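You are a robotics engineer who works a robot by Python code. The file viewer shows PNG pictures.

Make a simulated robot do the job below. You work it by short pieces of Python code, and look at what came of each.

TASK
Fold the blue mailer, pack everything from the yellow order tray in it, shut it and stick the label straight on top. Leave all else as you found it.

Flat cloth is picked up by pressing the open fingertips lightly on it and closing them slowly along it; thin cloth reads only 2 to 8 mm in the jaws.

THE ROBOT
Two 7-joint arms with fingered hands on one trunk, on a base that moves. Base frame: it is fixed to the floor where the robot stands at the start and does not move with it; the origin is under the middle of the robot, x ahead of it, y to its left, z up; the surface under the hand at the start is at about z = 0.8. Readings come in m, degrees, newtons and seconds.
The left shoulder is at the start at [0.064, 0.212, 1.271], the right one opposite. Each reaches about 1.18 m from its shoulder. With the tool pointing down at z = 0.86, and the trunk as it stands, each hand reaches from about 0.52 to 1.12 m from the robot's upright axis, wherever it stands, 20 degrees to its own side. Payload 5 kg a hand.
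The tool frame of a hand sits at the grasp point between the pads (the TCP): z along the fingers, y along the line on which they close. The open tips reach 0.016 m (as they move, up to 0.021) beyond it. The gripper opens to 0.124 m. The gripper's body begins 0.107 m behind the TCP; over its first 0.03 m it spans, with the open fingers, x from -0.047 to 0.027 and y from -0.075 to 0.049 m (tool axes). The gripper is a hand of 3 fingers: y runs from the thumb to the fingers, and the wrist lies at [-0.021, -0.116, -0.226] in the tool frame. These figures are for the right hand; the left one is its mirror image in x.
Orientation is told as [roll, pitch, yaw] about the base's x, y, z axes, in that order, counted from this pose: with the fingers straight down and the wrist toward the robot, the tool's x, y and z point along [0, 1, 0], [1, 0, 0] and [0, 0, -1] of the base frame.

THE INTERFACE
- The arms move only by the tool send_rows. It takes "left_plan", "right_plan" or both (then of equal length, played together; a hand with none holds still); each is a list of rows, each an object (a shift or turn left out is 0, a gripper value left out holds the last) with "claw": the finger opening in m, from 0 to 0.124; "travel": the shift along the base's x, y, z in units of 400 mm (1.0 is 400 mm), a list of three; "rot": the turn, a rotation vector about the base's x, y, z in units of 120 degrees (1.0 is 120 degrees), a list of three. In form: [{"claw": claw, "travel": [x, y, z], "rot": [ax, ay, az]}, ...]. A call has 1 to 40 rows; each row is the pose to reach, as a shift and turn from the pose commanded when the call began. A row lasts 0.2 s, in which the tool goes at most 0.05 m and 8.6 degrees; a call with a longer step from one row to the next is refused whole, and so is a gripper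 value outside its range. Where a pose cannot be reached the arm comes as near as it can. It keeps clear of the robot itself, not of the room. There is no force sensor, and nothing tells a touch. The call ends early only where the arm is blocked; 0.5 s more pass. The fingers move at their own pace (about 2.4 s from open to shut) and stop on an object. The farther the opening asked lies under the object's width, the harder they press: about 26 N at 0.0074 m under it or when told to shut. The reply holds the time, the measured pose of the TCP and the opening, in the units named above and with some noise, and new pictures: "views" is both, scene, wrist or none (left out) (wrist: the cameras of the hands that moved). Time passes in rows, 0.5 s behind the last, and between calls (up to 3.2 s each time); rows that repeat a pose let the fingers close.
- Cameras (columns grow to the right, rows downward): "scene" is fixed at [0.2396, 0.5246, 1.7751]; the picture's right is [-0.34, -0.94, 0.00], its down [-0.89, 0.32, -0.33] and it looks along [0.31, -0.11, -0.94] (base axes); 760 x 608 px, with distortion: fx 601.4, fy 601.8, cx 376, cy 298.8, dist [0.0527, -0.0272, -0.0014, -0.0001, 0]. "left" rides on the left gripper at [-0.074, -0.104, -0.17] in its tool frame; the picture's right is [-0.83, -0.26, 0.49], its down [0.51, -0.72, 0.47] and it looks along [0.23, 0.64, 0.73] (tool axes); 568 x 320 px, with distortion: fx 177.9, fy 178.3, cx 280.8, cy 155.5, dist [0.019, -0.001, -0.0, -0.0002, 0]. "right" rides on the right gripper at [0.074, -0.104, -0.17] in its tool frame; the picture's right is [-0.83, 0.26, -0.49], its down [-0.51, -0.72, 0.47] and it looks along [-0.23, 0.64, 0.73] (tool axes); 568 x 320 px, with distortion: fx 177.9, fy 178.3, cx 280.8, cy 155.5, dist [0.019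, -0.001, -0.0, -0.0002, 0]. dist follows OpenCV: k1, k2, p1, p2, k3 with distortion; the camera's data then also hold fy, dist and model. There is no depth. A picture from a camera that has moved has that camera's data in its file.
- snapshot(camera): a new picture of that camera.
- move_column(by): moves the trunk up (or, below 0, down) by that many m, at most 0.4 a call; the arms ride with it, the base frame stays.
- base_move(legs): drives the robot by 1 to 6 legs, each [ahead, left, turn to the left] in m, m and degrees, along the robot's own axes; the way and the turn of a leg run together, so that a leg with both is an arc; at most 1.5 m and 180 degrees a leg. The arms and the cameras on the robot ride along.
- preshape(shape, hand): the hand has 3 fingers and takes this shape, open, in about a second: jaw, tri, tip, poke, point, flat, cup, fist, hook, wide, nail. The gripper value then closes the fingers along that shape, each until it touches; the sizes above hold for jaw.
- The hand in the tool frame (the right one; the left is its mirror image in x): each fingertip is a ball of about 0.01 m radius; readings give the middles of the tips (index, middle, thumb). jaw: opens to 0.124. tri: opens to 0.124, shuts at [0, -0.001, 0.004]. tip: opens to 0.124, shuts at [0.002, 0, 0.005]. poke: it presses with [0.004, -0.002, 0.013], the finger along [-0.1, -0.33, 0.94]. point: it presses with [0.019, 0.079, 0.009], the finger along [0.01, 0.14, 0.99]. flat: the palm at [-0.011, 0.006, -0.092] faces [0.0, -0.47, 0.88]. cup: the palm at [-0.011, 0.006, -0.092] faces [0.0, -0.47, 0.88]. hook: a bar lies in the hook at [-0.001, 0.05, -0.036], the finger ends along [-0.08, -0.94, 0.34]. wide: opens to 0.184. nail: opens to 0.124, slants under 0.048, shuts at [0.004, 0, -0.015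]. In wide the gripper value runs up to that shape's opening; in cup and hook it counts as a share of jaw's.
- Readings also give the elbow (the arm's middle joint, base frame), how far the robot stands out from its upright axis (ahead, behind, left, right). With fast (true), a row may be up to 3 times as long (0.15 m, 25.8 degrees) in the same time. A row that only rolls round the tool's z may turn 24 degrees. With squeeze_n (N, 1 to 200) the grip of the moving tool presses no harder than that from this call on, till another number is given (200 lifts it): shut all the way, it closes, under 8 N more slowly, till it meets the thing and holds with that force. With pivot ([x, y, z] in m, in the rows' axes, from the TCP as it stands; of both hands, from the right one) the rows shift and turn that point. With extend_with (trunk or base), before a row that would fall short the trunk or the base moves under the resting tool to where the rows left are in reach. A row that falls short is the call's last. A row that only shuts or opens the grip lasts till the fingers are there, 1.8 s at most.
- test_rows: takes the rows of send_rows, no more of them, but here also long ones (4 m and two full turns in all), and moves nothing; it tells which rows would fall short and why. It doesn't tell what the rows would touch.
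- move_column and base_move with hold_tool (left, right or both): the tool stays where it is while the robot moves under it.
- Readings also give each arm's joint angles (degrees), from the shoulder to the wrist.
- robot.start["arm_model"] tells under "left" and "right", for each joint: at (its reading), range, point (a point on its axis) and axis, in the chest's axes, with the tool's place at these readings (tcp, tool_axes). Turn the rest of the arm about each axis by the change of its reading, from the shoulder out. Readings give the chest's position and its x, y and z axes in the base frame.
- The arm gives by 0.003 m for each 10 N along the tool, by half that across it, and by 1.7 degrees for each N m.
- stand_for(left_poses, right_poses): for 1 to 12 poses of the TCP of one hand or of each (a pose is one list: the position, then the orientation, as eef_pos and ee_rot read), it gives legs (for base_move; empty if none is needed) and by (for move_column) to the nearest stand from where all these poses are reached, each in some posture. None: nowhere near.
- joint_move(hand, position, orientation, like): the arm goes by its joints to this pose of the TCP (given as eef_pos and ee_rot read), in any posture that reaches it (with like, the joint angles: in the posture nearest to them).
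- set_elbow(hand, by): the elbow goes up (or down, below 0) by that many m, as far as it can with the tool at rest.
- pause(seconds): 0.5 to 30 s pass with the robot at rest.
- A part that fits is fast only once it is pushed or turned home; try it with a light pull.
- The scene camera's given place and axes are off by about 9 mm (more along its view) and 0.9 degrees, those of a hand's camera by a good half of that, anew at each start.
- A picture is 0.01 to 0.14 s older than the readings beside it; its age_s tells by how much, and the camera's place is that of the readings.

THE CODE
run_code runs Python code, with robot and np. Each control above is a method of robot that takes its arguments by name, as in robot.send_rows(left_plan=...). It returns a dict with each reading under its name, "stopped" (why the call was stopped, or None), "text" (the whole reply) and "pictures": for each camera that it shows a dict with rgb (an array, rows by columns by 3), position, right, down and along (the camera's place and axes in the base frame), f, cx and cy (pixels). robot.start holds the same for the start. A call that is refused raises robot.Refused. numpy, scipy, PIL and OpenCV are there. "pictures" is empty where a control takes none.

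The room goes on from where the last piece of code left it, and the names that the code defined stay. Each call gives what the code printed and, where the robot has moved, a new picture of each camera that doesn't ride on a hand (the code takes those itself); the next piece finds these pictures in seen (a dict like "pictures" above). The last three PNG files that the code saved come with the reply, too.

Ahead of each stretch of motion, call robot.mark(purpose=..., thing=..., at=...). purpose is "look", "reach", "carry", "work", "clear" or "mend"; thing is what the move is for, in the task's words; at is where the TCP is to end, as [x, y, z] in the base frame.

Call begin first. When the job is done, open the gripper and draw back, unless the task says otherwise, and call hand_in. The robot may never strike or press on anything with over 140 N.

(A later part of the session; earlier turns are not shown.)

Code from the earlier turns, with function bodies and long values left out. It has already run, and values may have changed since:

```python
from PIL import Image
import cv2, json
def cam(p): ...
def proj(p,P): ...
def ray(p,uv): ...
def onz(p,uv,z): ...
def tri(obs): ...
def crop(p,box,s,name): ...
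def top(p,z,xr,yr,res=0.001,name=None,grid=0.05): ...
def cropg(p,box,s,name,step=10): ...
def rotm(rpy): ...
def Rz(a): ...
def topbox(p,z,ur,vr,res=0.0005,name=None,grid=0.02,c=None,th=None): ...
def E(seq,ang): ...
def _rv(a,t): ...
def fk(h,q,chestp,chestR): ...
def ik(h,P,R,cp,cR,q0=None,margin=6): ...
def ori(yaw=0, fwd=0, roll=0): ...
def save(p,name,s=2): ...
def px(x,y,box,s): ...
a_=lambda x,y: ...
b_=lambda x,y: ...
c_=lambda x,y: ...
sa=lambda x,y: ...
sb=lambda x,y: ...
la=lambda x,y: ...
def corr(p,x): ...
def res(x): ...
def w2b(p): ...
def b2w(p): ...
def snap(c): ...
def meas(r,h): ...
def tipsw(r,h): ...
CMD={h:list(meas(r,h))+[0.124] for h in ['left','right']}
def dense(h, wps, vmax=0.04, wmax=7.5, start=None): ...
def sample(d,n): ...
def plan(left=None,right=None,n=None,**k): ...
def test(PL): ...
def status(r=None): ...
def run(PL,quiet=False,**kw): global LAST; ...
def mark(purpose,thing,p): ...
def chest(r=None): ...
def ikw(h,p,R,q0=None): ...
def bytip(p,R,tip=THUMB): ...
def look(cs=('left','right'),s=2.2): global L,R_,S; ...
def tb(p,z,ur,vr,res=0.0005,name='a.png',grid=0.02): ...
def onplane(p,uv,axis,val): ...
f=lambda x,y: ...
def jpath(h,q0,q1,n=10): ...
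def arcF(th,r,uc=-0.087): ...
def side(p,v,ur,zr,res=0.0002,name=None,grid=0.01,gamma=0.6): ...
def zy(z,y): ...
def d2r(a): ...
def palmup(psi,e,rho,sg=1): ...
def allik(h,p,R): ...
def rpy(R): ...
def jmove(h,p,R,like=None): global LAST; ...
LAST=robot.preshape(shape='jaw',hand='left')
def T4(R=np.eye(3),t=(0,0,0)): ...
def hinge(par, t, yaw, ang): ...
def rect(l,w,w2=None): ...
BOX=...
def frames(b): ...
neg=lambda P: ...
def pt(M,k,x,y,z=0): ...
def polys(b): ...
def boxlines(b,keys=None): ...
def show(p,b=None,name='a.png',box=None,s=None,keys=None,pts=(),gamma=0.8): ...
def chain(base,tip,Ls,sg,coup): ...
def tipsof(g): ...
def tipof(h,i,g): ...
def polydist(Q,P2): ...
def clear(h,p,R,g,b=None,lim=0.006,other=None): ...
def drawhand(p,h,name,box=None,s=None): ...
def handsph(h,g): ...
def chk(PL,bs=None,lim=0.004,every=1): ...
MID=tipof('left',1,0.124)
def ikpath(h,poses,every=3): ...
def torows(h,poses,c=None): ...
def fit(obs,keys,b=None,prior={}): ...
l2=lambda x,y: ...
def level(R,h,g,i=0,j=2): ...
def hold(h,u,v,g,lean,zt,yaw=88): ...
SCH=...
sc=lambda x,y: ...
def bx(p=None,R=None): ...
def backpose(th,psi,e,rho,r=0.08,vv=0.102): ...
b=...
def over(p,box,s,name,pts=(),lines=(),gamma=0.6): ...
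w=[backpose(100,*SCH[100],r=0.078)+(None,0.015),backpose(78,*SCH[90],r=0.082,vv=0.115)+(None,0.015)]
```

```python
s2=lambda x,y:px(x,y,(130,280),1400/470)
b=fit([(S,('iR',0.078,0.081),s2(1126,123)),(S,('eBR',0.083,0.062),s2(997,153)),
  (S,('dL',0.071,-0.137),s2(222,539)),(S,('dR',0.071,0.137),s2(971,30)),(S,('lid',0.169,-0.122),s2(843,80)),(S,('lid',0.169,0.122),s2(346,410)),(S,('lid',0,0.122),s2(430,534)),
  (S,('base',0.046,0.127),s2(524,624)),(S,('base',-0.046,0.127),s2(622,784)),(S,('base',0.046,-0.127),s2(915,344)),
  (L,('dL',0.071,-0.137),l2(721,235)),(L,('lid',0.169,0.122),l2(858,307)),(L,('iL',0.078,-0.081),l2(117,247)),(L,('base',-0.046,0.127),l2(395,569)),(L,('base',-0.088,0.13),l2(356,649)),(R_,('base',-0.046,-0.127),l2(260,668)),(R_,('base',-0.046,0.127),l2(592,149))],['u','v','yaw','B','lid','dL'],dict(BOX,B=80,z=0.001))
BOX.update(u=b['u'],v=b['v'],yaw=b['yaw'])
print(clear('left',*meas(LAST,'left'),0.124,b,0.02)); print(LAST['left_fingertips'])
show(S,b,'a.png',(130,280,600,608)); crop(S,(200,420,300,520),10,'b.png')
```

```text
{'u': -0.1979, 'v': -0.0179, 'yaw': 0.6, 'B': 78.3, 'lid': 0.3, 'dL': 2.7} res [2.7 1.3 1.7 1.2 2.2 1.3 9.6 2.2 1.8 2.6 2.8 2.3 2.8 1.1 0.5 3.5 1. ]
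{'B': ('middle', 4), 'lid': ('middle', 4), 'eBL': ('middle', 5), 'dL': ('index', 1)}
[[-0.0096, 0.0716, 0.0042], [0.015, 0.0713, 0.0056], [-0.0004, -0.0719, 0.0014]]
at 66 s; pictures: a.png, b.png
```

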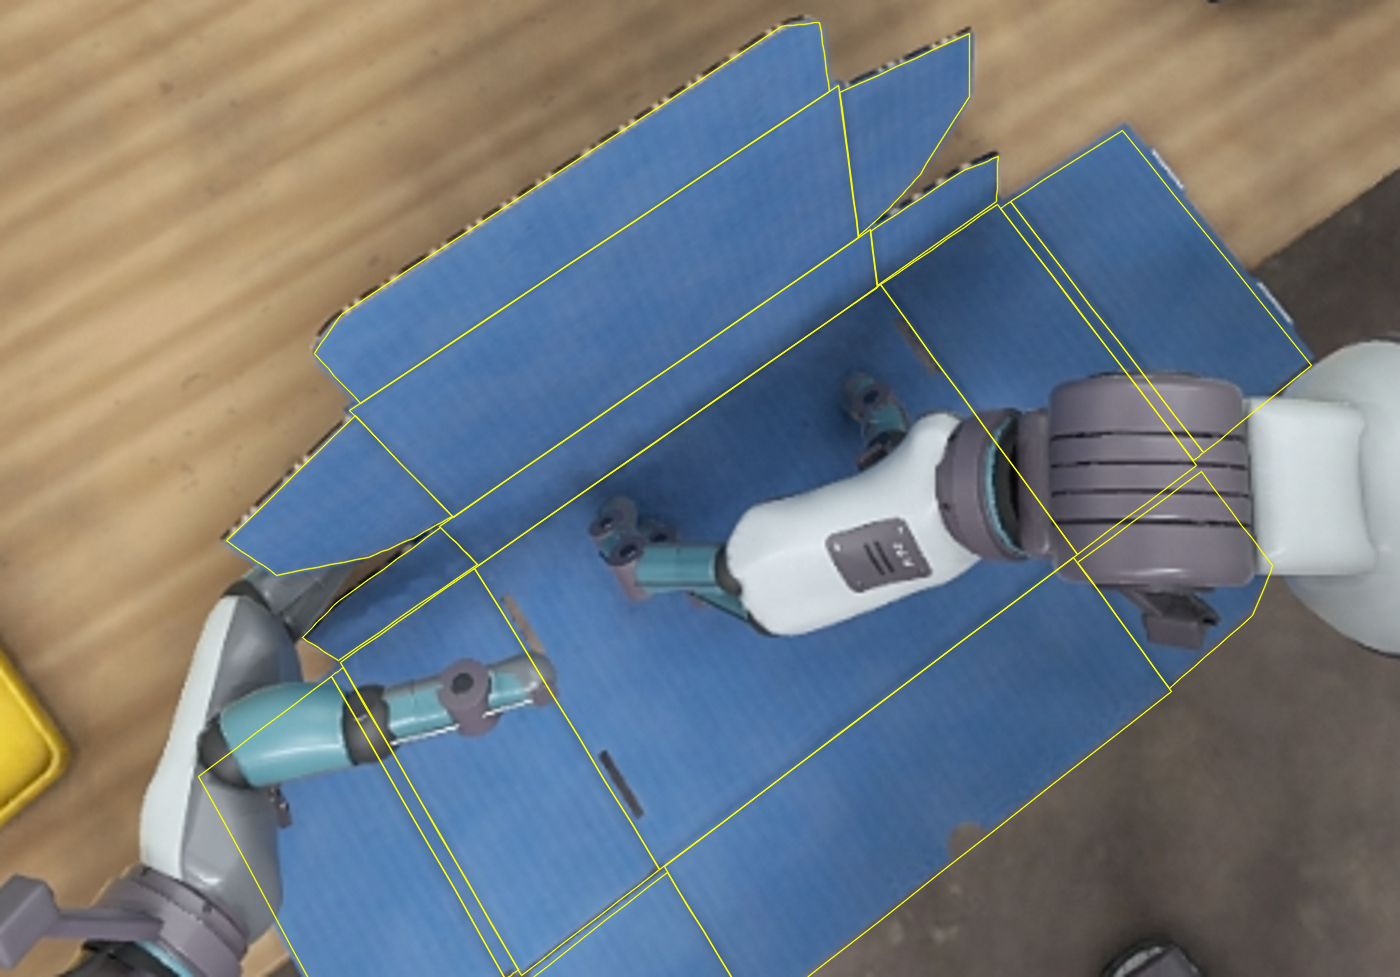

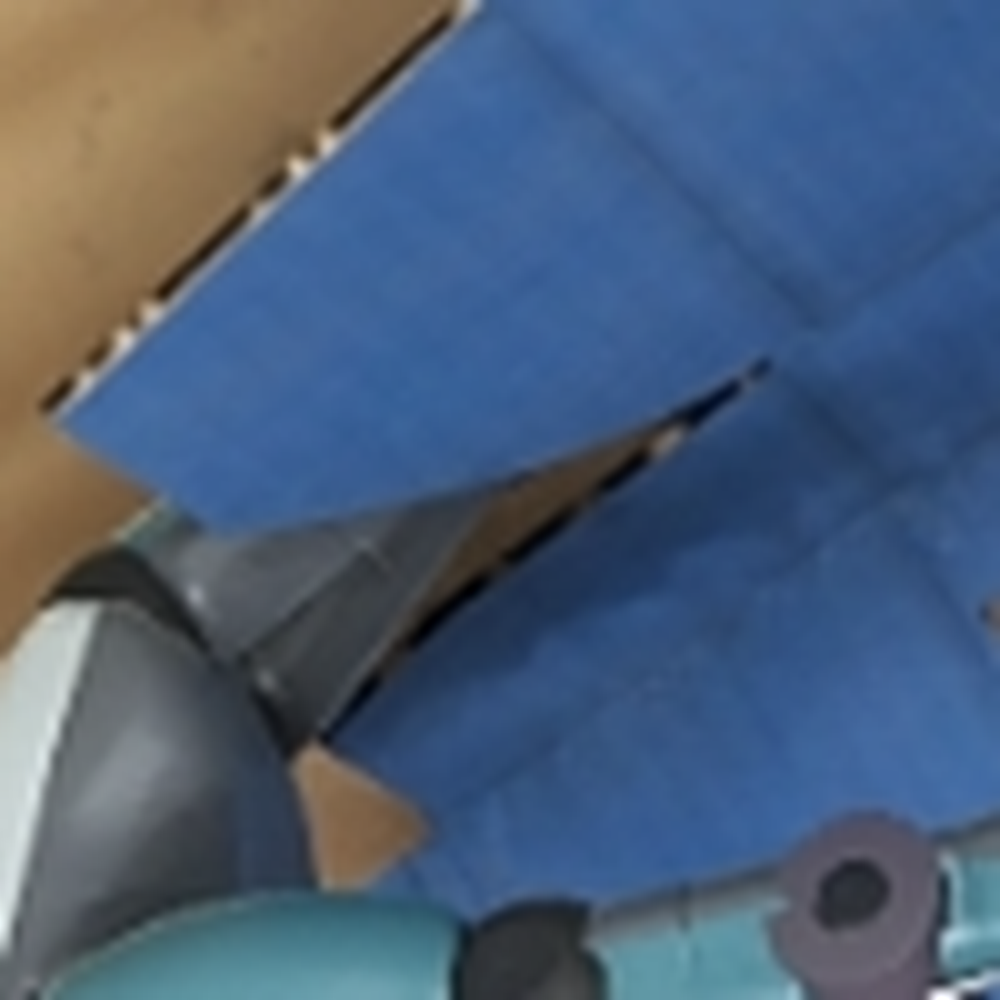

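```python
BOX.update(B=78,lid=0)
for lean,u in [(50,-0.17),(52,-0.174)]:
    p,R=hold('right',u,-0.04,0.1,lean,0.008)
    print(lean,u,ikw('right',p,R),[clear('right',p,R,0.1,dict(BOX,B=th),0.004) for th in (120,128)])
    pl,Rl=backpose(132,*SCH[130],r=0.078); print(clear('left',pl,Rl,0.124,dict(BOX,B=128),0.0,(p,R,0.1)),ikw('left',pl,Rl))
pH,RHo=hold('right',-0.172,-0.04,0.1,50,0.008)
PL=plan(right=[(CMD['right'][0]+[0,0,0.012],None,None,0.008),(pH+[0,0,0.013],RHo,0.1),(pH,None,None,0.008)],left=[backpose(78,*SCH[90],r=0.078,vv=0.095)]); test(PL); chk(PL)
```

```text
50 -0.17 (array([ 35.,  42., -48., 130.,  15., -43., -37.]), np.float64(0.0), np.float64(0.0), array([-0.57, -0.53,  0.11])) [{'base': ('thumb', -7), 'table': ('thumb', -5)}, {'base': ('thumb', -7), 'table': ('thumb', -5)}]
{'B': ('middle', -5), 'lid': ('middle', -5), 'dL': ('palm', -7)} (array([ 18.,  63., -31., 128.,  67.,  -9.,  70.]), np.float64(0.0), np.float64(0.0), array([-0.65,  0.61,  0.24]))
52 -0.174 (array([ 33.,  41., -47., 131.,  13., -41., -38.]), np.float64(0.0), np.float64(0.0), array([-0.58, -0.53,  0.1 ])) [{'base': ('thumb', -7), 'table': ('thumb', -5)}, {'base': ('thumb', -7), 'table': ('thumb', -5)}]
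{'B': ('middle', -5), 'lid': ('middle', -5), 'dL': ('palm', -7)} (array([ 18.,  63., -31., 128.,  67.,  -9.,  70.]), np.float64(0.0), np.float64(0.0), array([-0.65,  0.61,  0.24]))
every row is in reach
left fingertips at the last pose, as now bent (base frame): [[0.395, 0.608, 0.895], [0.382, 0.606, 0.876], [0.279, 0.586, 0.977]]
right fingertips at the last pose, as now bent (base frame): [[0.311, 0.532, 0.808], [0.324, 0.542, 0.827], [0.34, 0.404, 0.808]]
0 {'left': {'B': ('middle', 2), 'lid': ('middle', 2), 'eBL': ('middle', 2), 'dL': ('index', -4)}, 'right': {'base': ('thumb', 0), 'table': ('thumb', 2)}}
1 {'left': {'B': ('middle', 1), 'lid': ('middle', 1), 'eBL': ('middle', 1), 'dL': ('index', -5)}}
2 {'left': {'B': ('middle', 1), 'lid': ('middle', 1), 'eBL': ('middle', 1), 'dL': ('index', -6)}}
3 {'left': {'B': ('middle', 1), 'lid': ('middle', 1), 'eBL': ('middle', 0), 'dL': ('index', -7)}}
4 {'left': {'B': ('middle', 0), 'lid': ('middle', 0), 'eBL': ('middle', -1), 'dL': ('index', -8)}, 'right': {'base': ('thumb', 0), 'table': ('thumb', 2)}}
5 {'left': {'B': ('middle', 0), 'lid': ('middle', 0), 'eBL': ('middle', -2), 'dL': ('index', -9)}, 'right': {'base': ('thumb', -7), 'table': ('thumb', -5)}}
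at 68 s; pictures: scene
```

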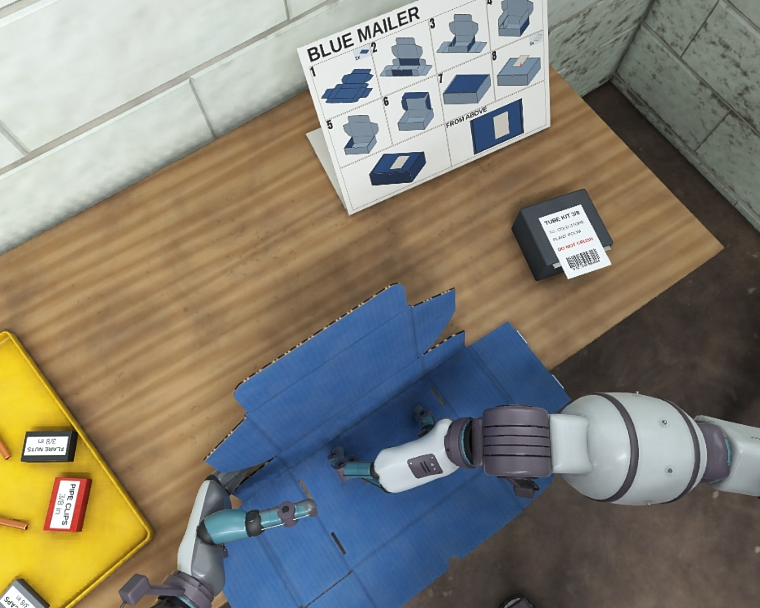

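```python
PL=plan(right=[(CMD['right'][0]+[0,0,0.012],None,None,0.008),(pH+[0,0,0.013],RHo,0.1),(pH,None,None,0.008)])
mark('work','blue mailer',pH); run(PL)
SCH.update({110:(-8,8,66),120:(-10,10,72),130:(-12,12,78)})
w=[backpose(90,*SCH[90],r=0.076,vv=0.102)+(None,0.016),backpose(110,*SCH[110],r=0.076)+(None,0.016),backpose(122,*SCH[120],r=0.076)+(None,0.014),backpose(134,*SCH[130],r=0.076)+(None,0.01)]
PLa=plan(left=w); t=test(PLa)
if 'every row' in t['text']:
    mark('work','blue mailer back wall',w[-1][0]); run(PLa); Sx=snap('scene'); Rx=snap('right'); Lx=snap('left')
    w=[backpose(110,*SCH[110],r=0.076)+(None,0.02),backpose(76,*SCH[90],r=0.082,vv=0.125)+(None,0.02)]
    mark('clear','blue mailer back wall',w[-1][0]); run(plan(left=w)); look(())
    show(Sx,dict(BOX,B=128),'a.png',(130,280,600,608)); show(S,dict(BOX,B=90),'b.png',(130,280,600,608))
```

```text
["right joints allow a turn about the tool's z of: [50.0, -210.0]"]
t 69.8 stopped None
left pos [-0.1275  0.103   0.1362] err mm [ 1.1 -1.  -0. ] rot err [-0.  -0.1  0.2] w 0.1156 q [36.4, 59.7, -31.9, 117.7, 97.4, -33.1, 73.7] elbow [-0.57  0.59  0.23]
   tips [[-0.0656, 0.0961, 0.0993], [-0.0808, 0.0976, 0.0801], [-0.1839, 0.1034, 0.1808]]
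right pos [-0.1723 -0.0378  0.0175] err mm [-0.3  2.3  3.7] rot err [-0.1 -0.2  0.2] w 0.0995 q [29.6, 37.2, -41.2, 130.8, 19.2, -45.2, -45.9] elbow [-0.59 -0.51  0.08]
   tips [[-0.1716, 0.0232, 0.013], [-0.1567, 0.0216, 0.0307], [-0.1683, -0.0964, 0.0143]]
every row is in reach
left fingertips at the last pose, as now bent (base frame): [[0.315, 0.59, 0.887], [0.31, 0.594, 0.864], [0.174, 0.581, 0.914]]
["left joints allow a turn about the tool's z of: [200.0, -180.0]"]
t 72.0 stopped None
left pos [-0.2212  0.0955  0.0982] err mm [0.6 0.2 1.2] rot err [ 0.  -0.6 -0. ] w 0.1157 q [18.6, 58.6, -22.7, 122.6, 106.4, -27.3, 30.8] elbow [-0.65  0.59  0.21]
   tips [[-0.1513, 0.079, 0.0897], [-0.1519, 0.0846, 0.0667], [-0.2923, 0.1035, 0.1145]]
right pos [-0.1734 -0.0385  0.0179] err mm [-1.3  1.6  4.1] rot err [-0.1 -0.3  0.7] w 0.0996 q [29.6, 37.7, -41.4, 131.0, 19.6, -44.7, -46.2] elbow [-0.6  -0.51  0.08]
   tips [[-0.1721, 0.0192, 0.0121], [-0.1588, 0.0183, 0.0304], [-0.1684, -0.0915, 0.0137]]
["left joints allow a turn about the tool's z of: [220.0, -150.0]"]
t 73.7 stopped None
left pos [-0.1283  0.1135  0.1353] err mm [-0.2 -0.2  0.1] rot err [-0.1  0.1  0.1] w 0.1157 q [36.5, 61.0, -31.8, 117.4, 100.1, -32.7, 71.7] elbow [-0.57  0.6   0.23]
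   tips [[-0.0666, 0.1066, 0.0982], [-0.0821, 0.108, 0.0787], [-0.1847, 0.1134, 0.1798]]
right pos [-0.1724 -0.0383  0.0178] err mm [-0.4  1.8  4. ] rot err [ 0.1 -0.2  0.2] w 0.0976 q [29.7, 37.5, -41.1, 131.0, 19.5, -45.0, -46.0] elbow [-0.59 -0.51  0.08]
   tips [[-0.1723, 0.0214, 0.0128], [-0.1562, 0.0192, 0.031], [-0.169, -0.0963, 0.0146]]
at 74 s; pictures: scene, a.png, b.png
```

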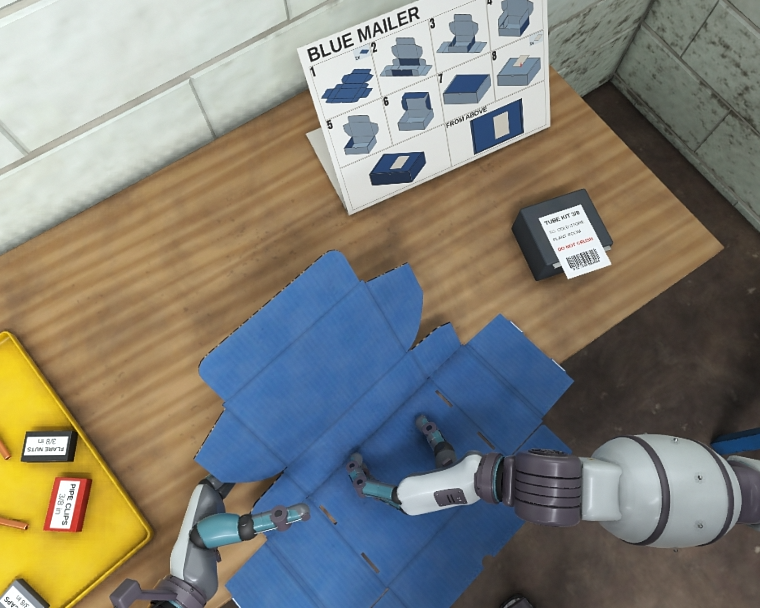

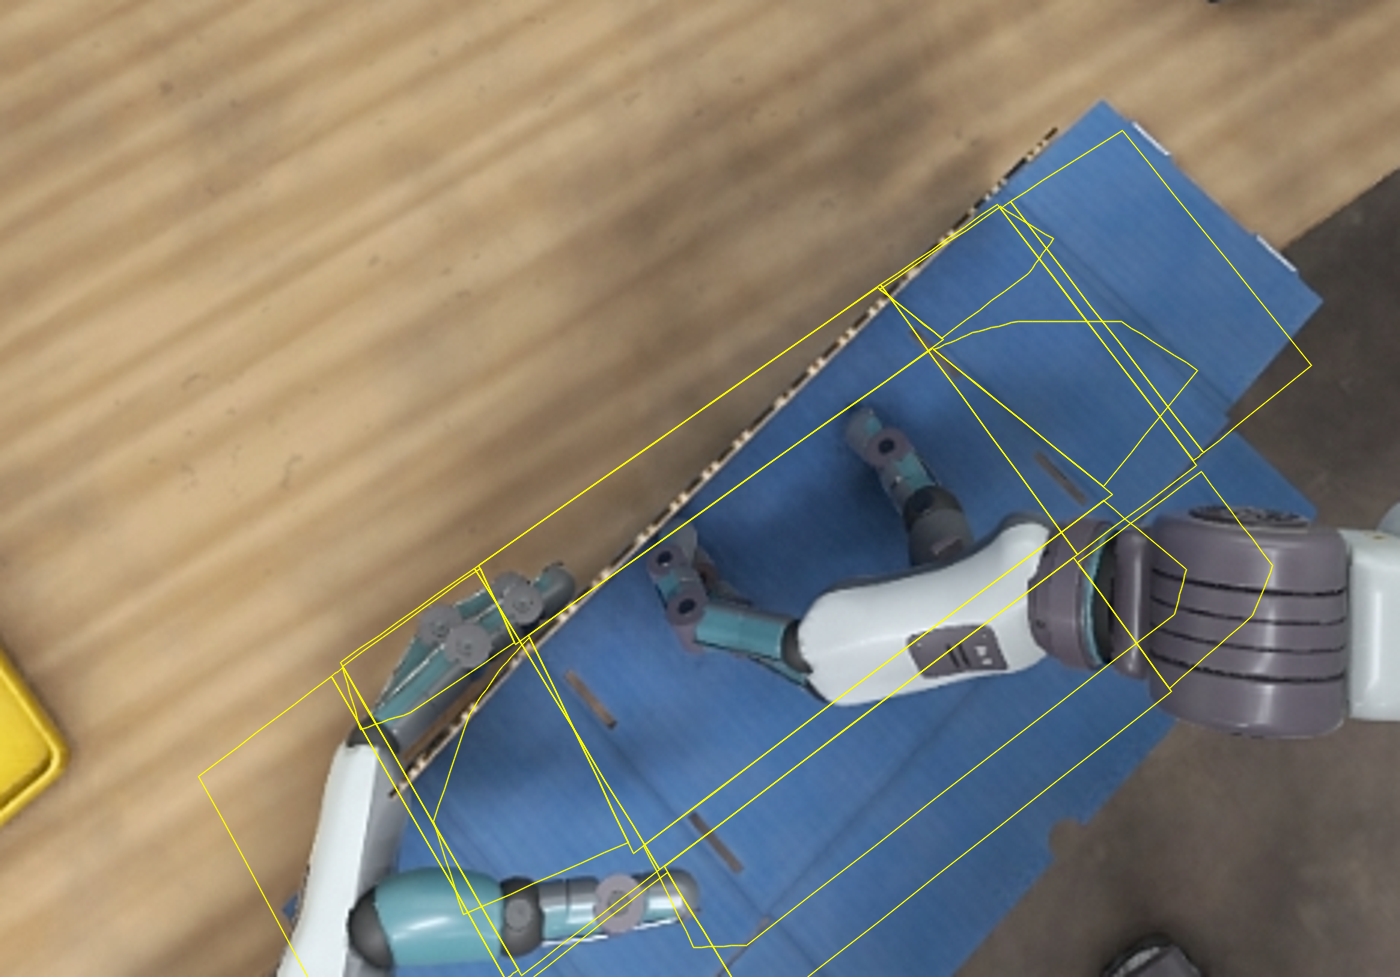

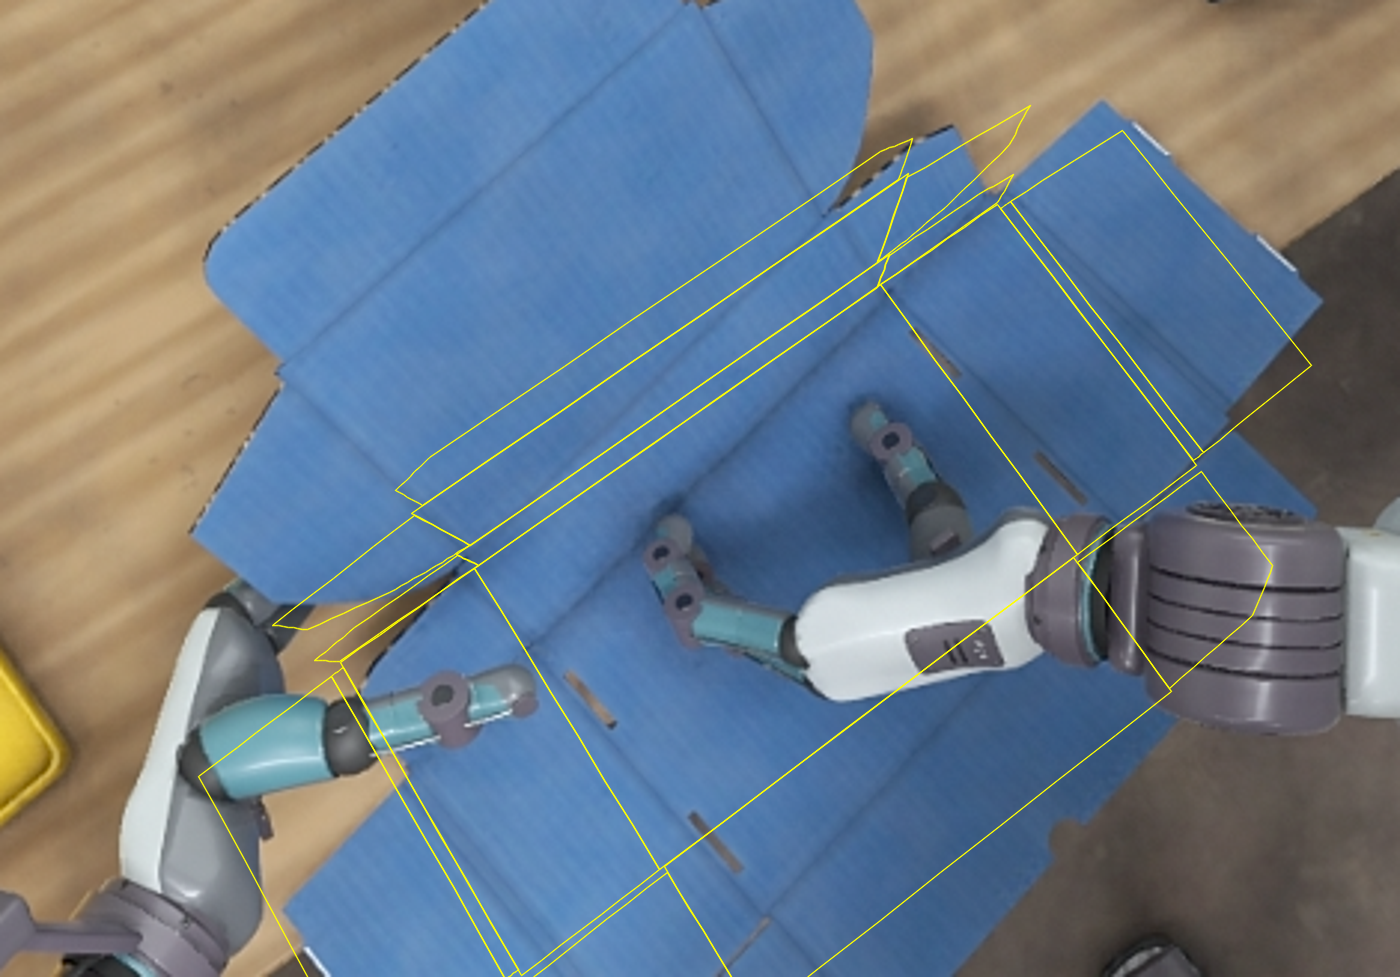

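```python
look()
b=fit([(S,('iR',0.078,0.081),s2(1101,99)),(S,('iR',0.078,-0.081),s2(1323,300)),(S,('eBR',0.083,0.062),s2(953,126)),(S,('iL',0.078,-0.081),s2(283,910)),
  (S,('dL',0.071,-0.137),s2(190,532)),(S,('dR',0.071,0.137),(407.5,263)),(S,('lid',0.169,-0.122),(360.5,280)),(S,('lid',0.169,0.122),s2(276,372)),
  (S,('base',0.046,0.127),s2(591,700)),(S,('base',-0.046,0.127),s2(716,842)),(S,('base',0.046,-0.127),s2(935,350)),(S,('base',-0.046,-0.127),s2(1061,478))],['u','v','yaw','B','lid','dL'],dict(BOX,B=60,z=0.001))
BOX.update(b)
print(clear('left',*meas(LAST,'left'),0.124,b,0.02)); print(LAST['left_fingertips'])
show(S,b,'a.png',(130,230,600,608)); show(L,b,'b.png'); show(R_,b,'c.png')
```

```text
{'u': -0.2241, 'v': -0.0342, 'yaw': 10.2, 'B': 56.9, 'lid': -1.7, 'dL': 1.3} res [1.7 2.1 0.3 1.6 0.9 1.4 0.8 0.9 0.3 0.3 1.1 0.5]
{'lid': ('index', 10), 'dL': ('index', -1)}
[[-0.0096, 0.0716, 0.0042], [0.0154, 0.0715, 0.0049], [-0.0001, -0.0718, 0.0021]]
at 76 s; pictures: a.png, b.png, c.png
```

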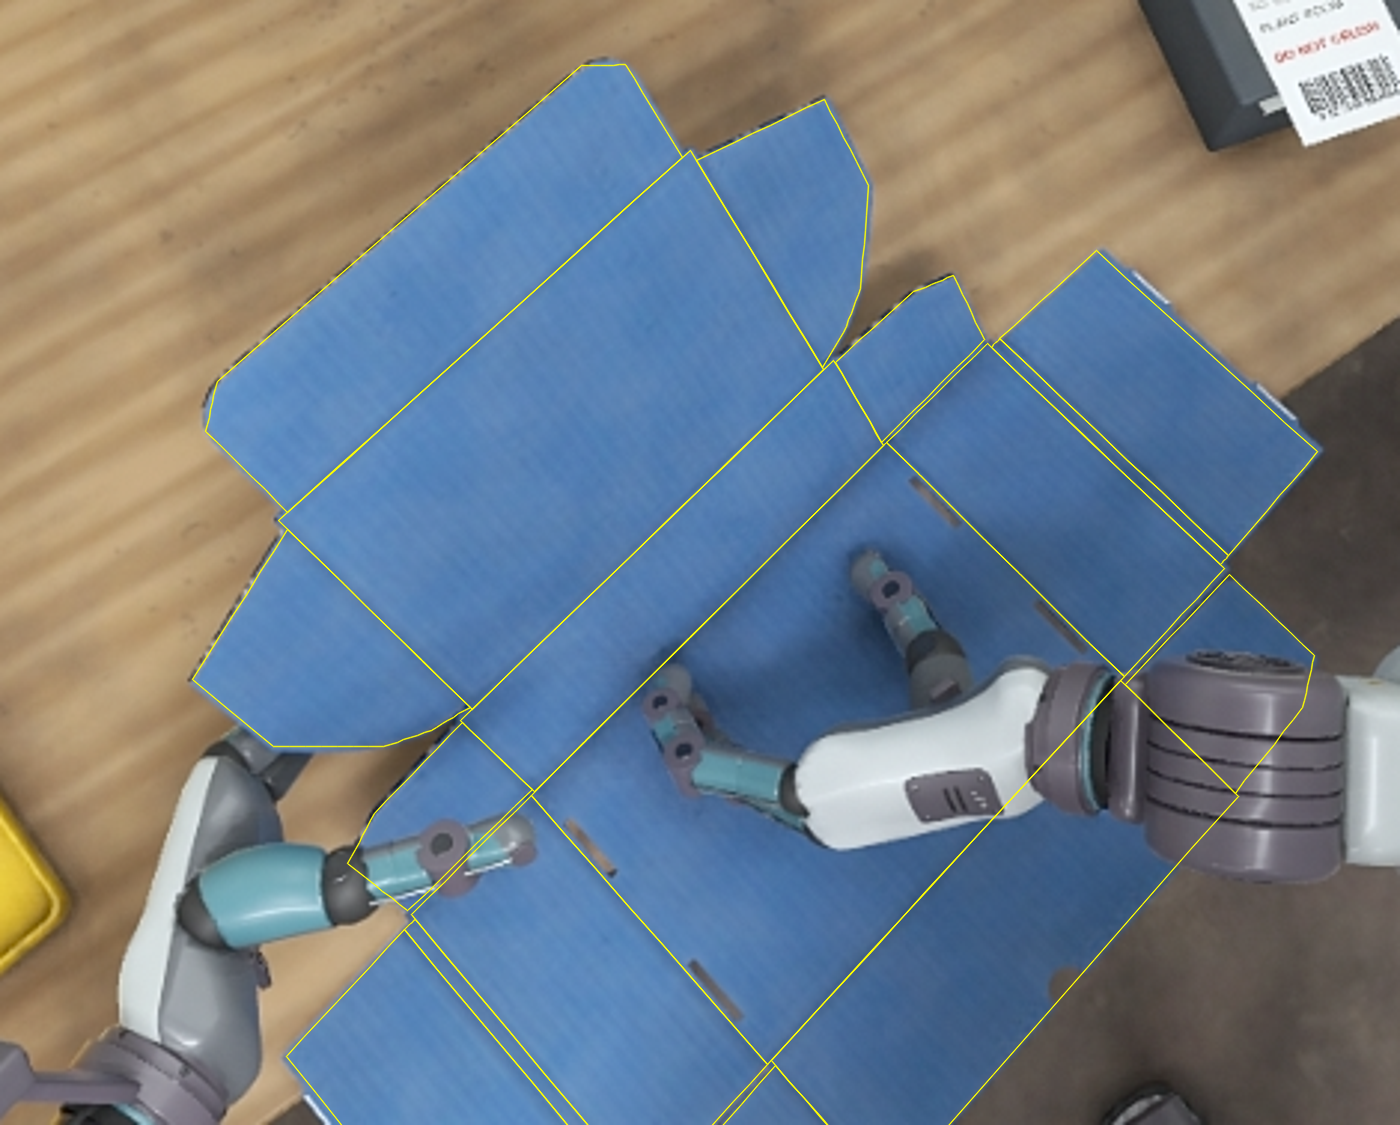

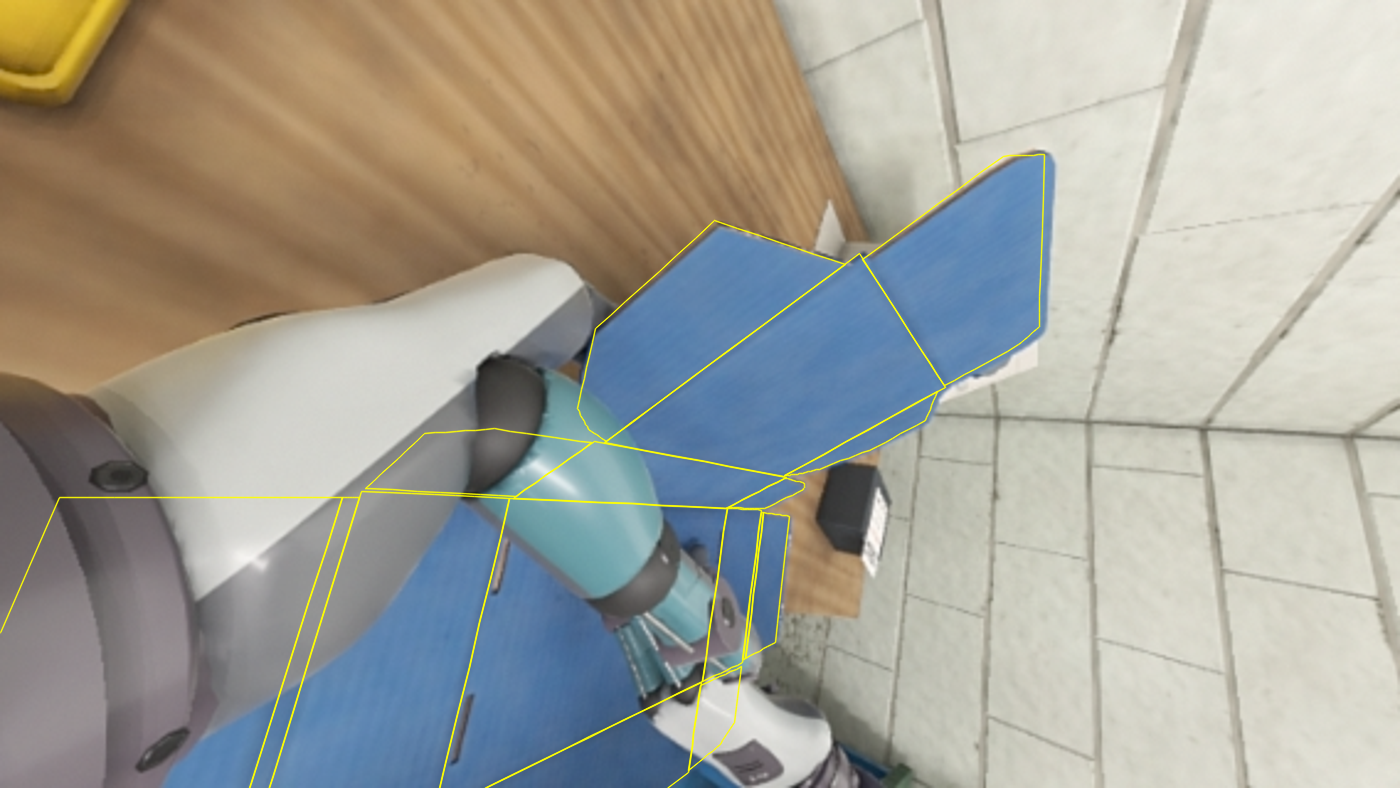

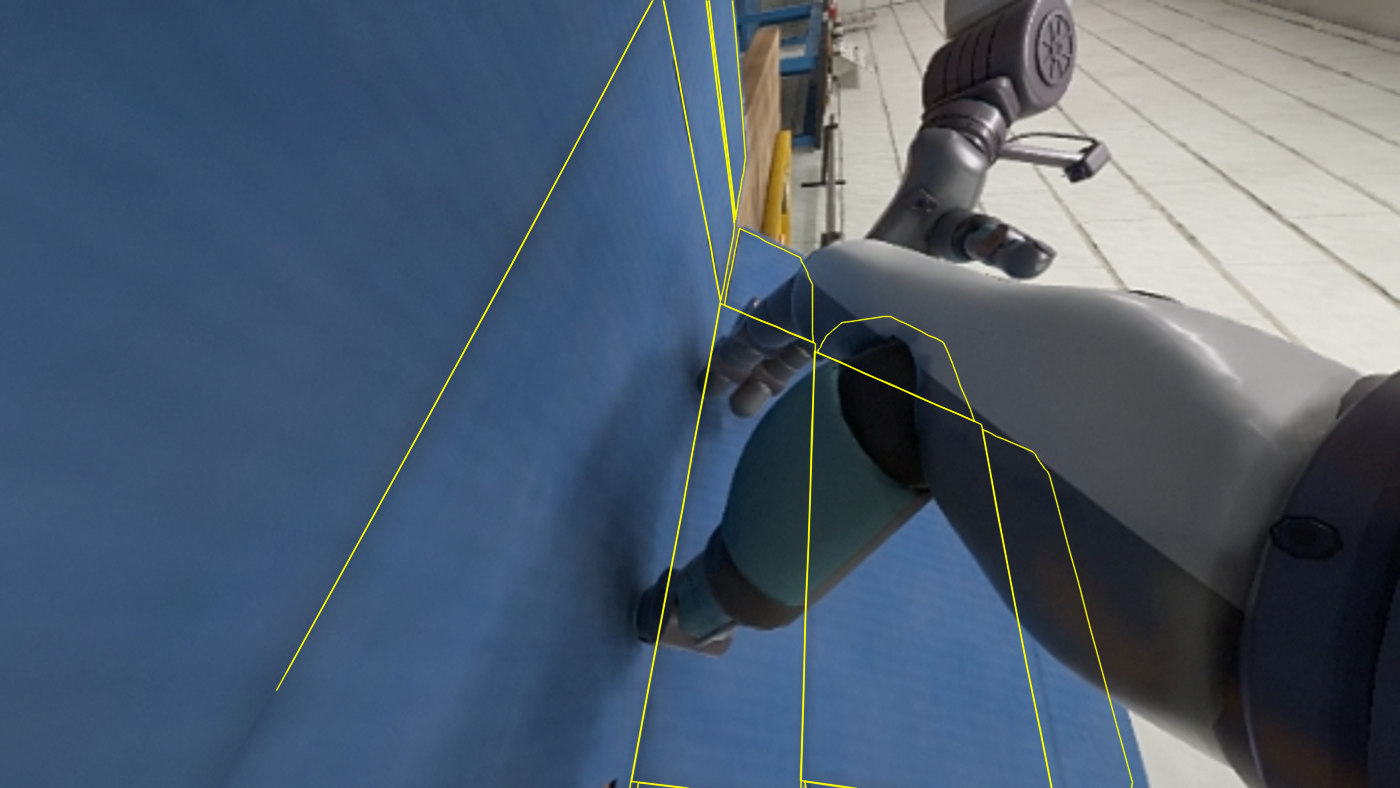

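```python
R=CMD['left'][1]; p=CMD['left'][0]
w=[(p+[0.012,-0.008,-0.03],palmup(-8,0,30),None,0.012)]
PL=plan(left=w); chk(PL,dict(BOX,B=42),0.01,every=9)
mark('look','blue mailer back wall',w[-1][0]); run(PL); look(('left',))
for th in [30,35,40,45,50]: print(th,clear('left',*meas(LAST,'left'),0.124,dict(BOX,B=th),0.03))
show(S,dict(BOX,B=45),'a.png',(130,200,600,608))
```

```text
0 {'left': {'B': ('middle', 5), 'lid': ('index', -11), 'dL': ('index', -9)}}
2 {'left': {'B': ('middle', 6), 'lid': ('index', 7), 'eBL': ('middle', 7), 'dL': ('index', 0)}}
["left joints allow a turn about the tool's z of: [230.0, -130.0]"]
t 76.9 stopped None
left pos [-0.1162  0.1059  0.1074] err mm [-0.1  0.2  2.2] rot err [-0.4 -0.1 -0.1] w 0.1166 q [45.3, 57.0, -37.5, 109.6, 105.0, -49.3, 84.2] elbow [-0.53  0.58  0.22]
   tips [[-0.0739, 0.0948, 0.0492], [-0.094, 0.0969, 0.0373], [-0.1518, 0.1093, 0.1697]]
right pos [-0.1724 -0.0382  0.0178] err mm [-0.3  1.9  4. ] rot err [ 0.  -0.1  0.3] w 0.0981 q [29.7, 37.4, -41.1, 131.1, 19.4, -45.1, -45.9] elbow [-0.59 -0.51  0.08]
   tips [[-0.1724, 0.0214, 0.0127], [-0.1563, 0.0194, 0.0308], [-0.1688, -0.0962, 0.0147]]
30 {'B': ('middle', -11), 'lid': ('index', -10), 'eBL': ('middle', 0), 'dL': ('index', -7), 'table': ('middle', 18)}
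35 {'B': ('middle', -4), 'lid': ('index', -7), 'eBL': ('middle', 3), 'dL': ('index', -12), 'table': ('middle', 18)}
40 {'B': ('middle', 2), 'lid': ('index', 2), 'eBL': ('middle', 6), 'dL': ('index', -5), 'table': ('middle', 18)}
45 {'B': ('middle', 8), 'lid': ('index', 10), 'eBL': ('middle', 10), 'dL': ('index', 5), 'table': ('middle', 18)}
50 {'B': ('middle', 14), 'lid': ('middle', 17), 'eBL': ('palm', 13), 'dL': ('palm', 13), 'table': ('middle', 18)}
at 77 s; pictures: scene, v_left.png, a.png
```

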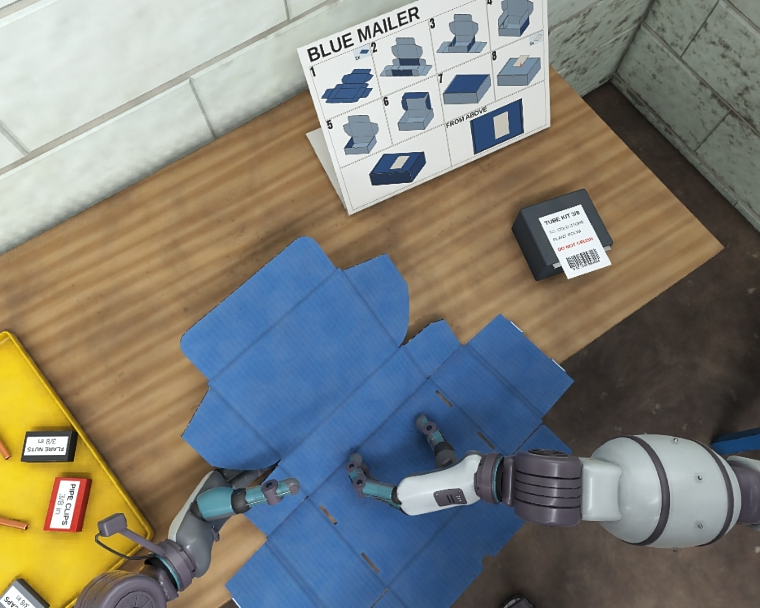

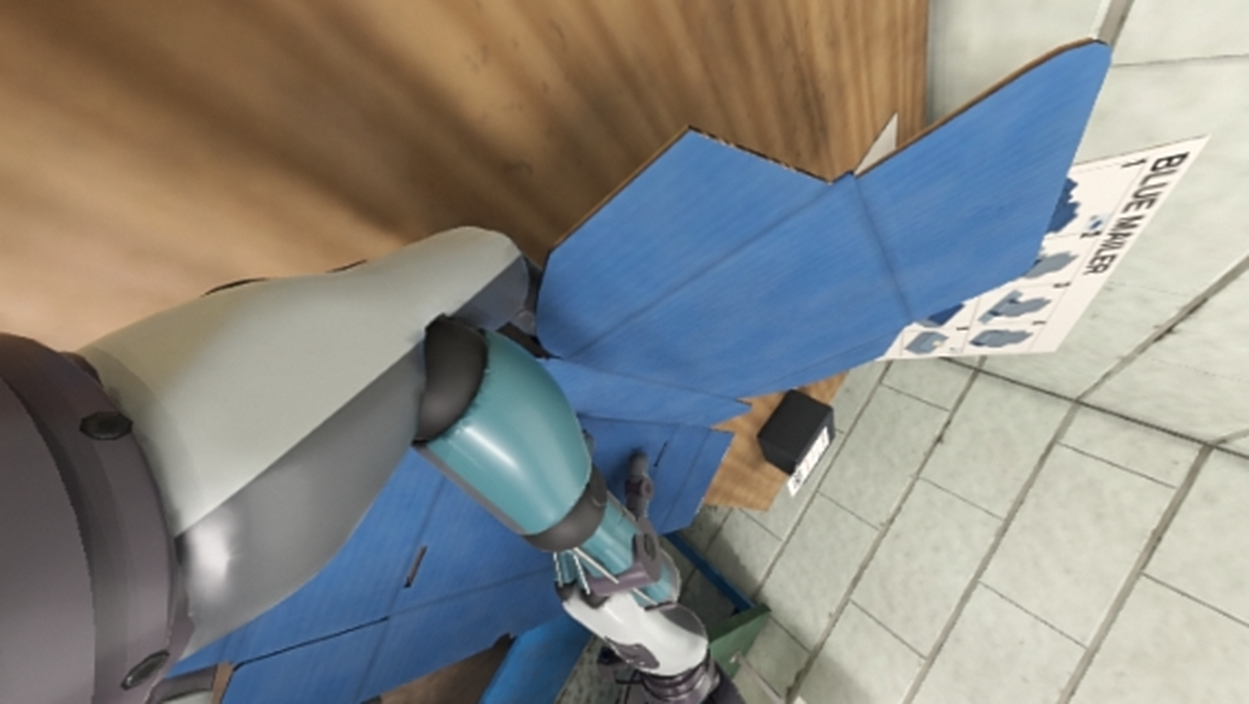

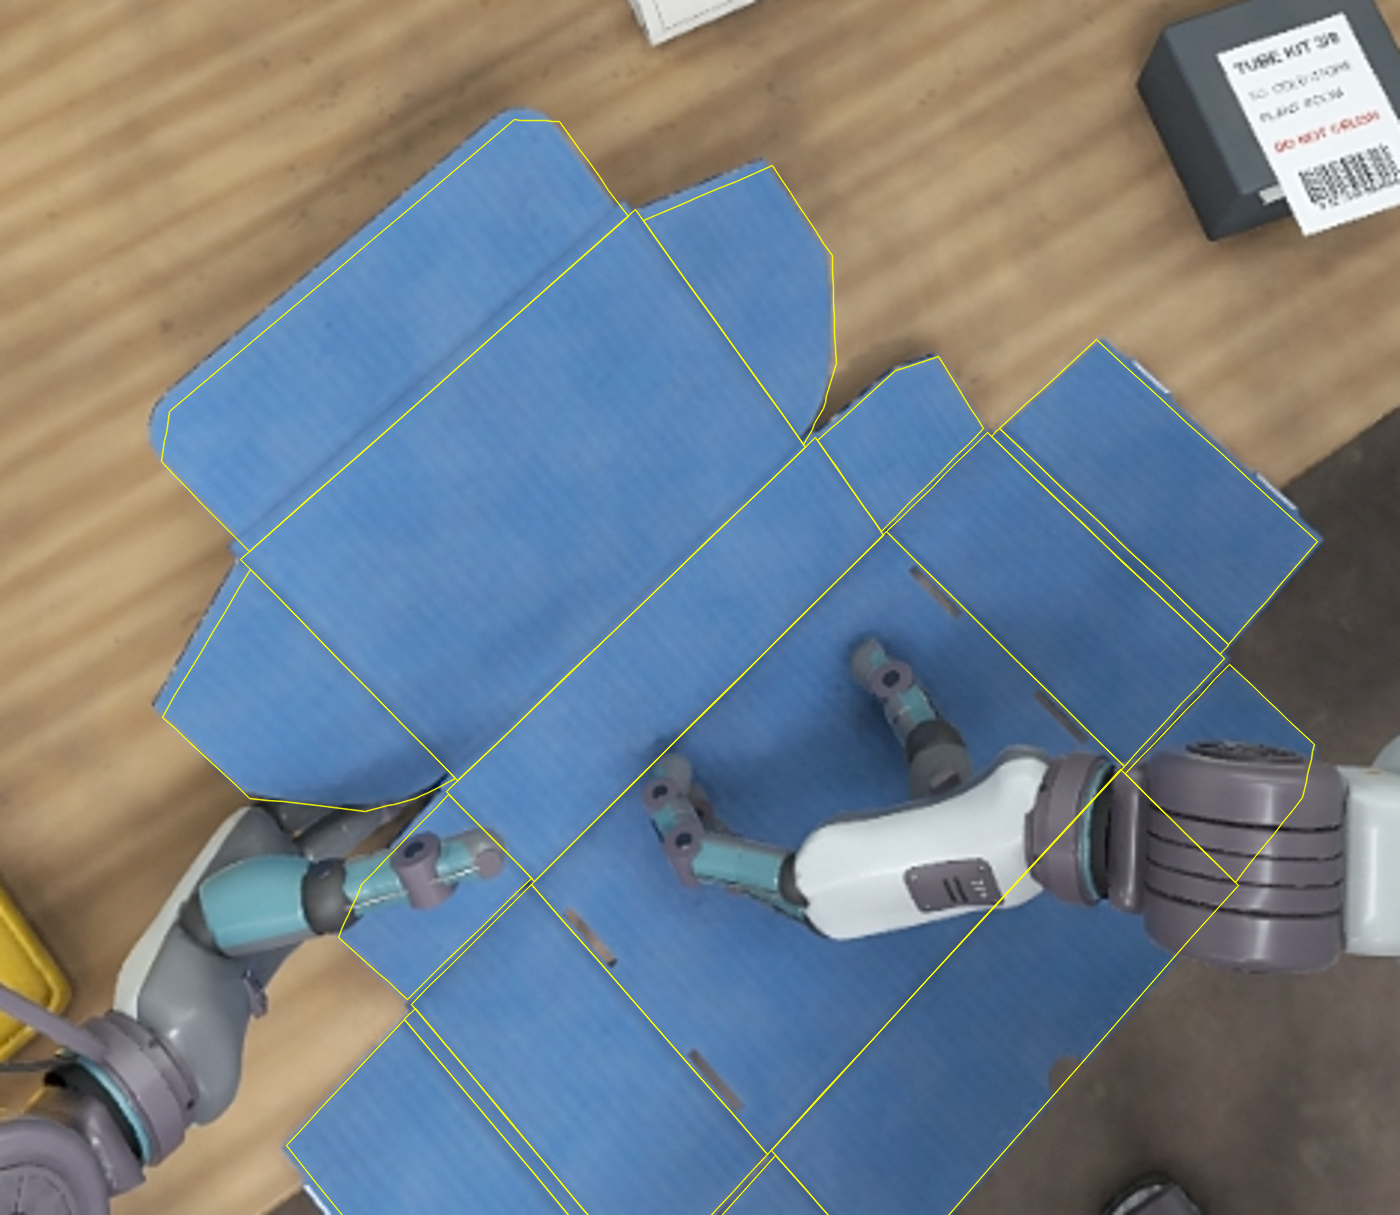

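```python
p=CMD['left'][0]
R=palmup(-8,10,5); w=[(bytip((-0.085,0.105,0.019),R,MID),R,None,0.012)]
PL=plan(left=w); chk(PL,dict(BOX,B=25),0.01,every=9)
mark('look','blue mailer back wall',w[-1][0]); run(PL); look(('left',))
for th in [15,20,25,30,35,40]: print(th,clear('left',*meas(LAST,'left'),0.124,dict(BOX,B=th),0.03))
show(S,dict(BOX,B=30),'a.png',(130,200,600,608))
```

```text
0 {'left': {'B': ('middle', -9), 'lid': ('index', -11), 'eBL': ('middle', 0), 'dL': ('index', -8)}}
3 {'left': {'B': ('middle', 4), 'lid': ('index', 2), 'eBL': ('middle', 9), 'dL': ('index', -12), 'table': ('middle', 3)}}
["left joints allow a turn about the tool's z of: [250.0, -100.0]"]
t 78.3 stopped None
left pos [-0.076   0.096   0.0917] err mm [ 0.6  0.2 -0.1] rot err [-0.2  0.3 -0. ] w 0.1166 q [62.3, 52.1, -48.2, 102.2, 98.3, -69.6, 111.2] elbow [-0.45  0.55  0.24]
   tips [[-0.0598, 0.1029, 0.0226], [-0.0836, 0.1043, 0.0185], [-0.0838, 0.0827, 0.1619]]
right pos [-0.1723 -0.0382  0.0178] err mm [-0.3  1.9  4. ] rot err [ 0.  -0.2  0.1] w 0.0983 q [29.6, 37.4, -41.2, 130.9, 19.3, -45.0, -45.9] elbow [-0.59 -0.51  0.08]
   tips [[-0.1721, 0.0214, 0.0127], [-0.156, 0.0193, 0.0309], [-0.1689, -0.0978, 0.0134]]
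15 {'B': ('middle', -9), 'lid': ('index', -11), 'eBL': ('middle', -3), 'dL': ('index', -9), 'table': ('middle', 3)}
20 {'B': ('middle', -2), 'lid': ('index', -5), 'eBL': ('middle', 3), 'dL': ('index', -12), 'table': ('middle', 3)}
25 {'B': ('middle', 4), 'lid': ('index', 3), 'eBL': ('middle', 9), 'dL': ('index', -13), 'table': ('middle', 3)}
30 {'B': ('middle', 11), 'lid': ('index', 12), 'eBL': ('middle', 13), 'dL': ('palm', -11), 'table': ('middle', 3)}
35 {'B': ('middle', 17), 'lid': ('middle', 18), 'eBL': ('middle', 17), 'dL': ('palm', -11), 'table': ('middle', 3)}
40 {'B': ('middle', 23), 'lid': ('middle', 25), 'eBL': ('middle', 22), 'dL': ('palm', -6), 'table': ('middle', 3)}
at 78 s; pictures: scene, v_left.png, a.png
```

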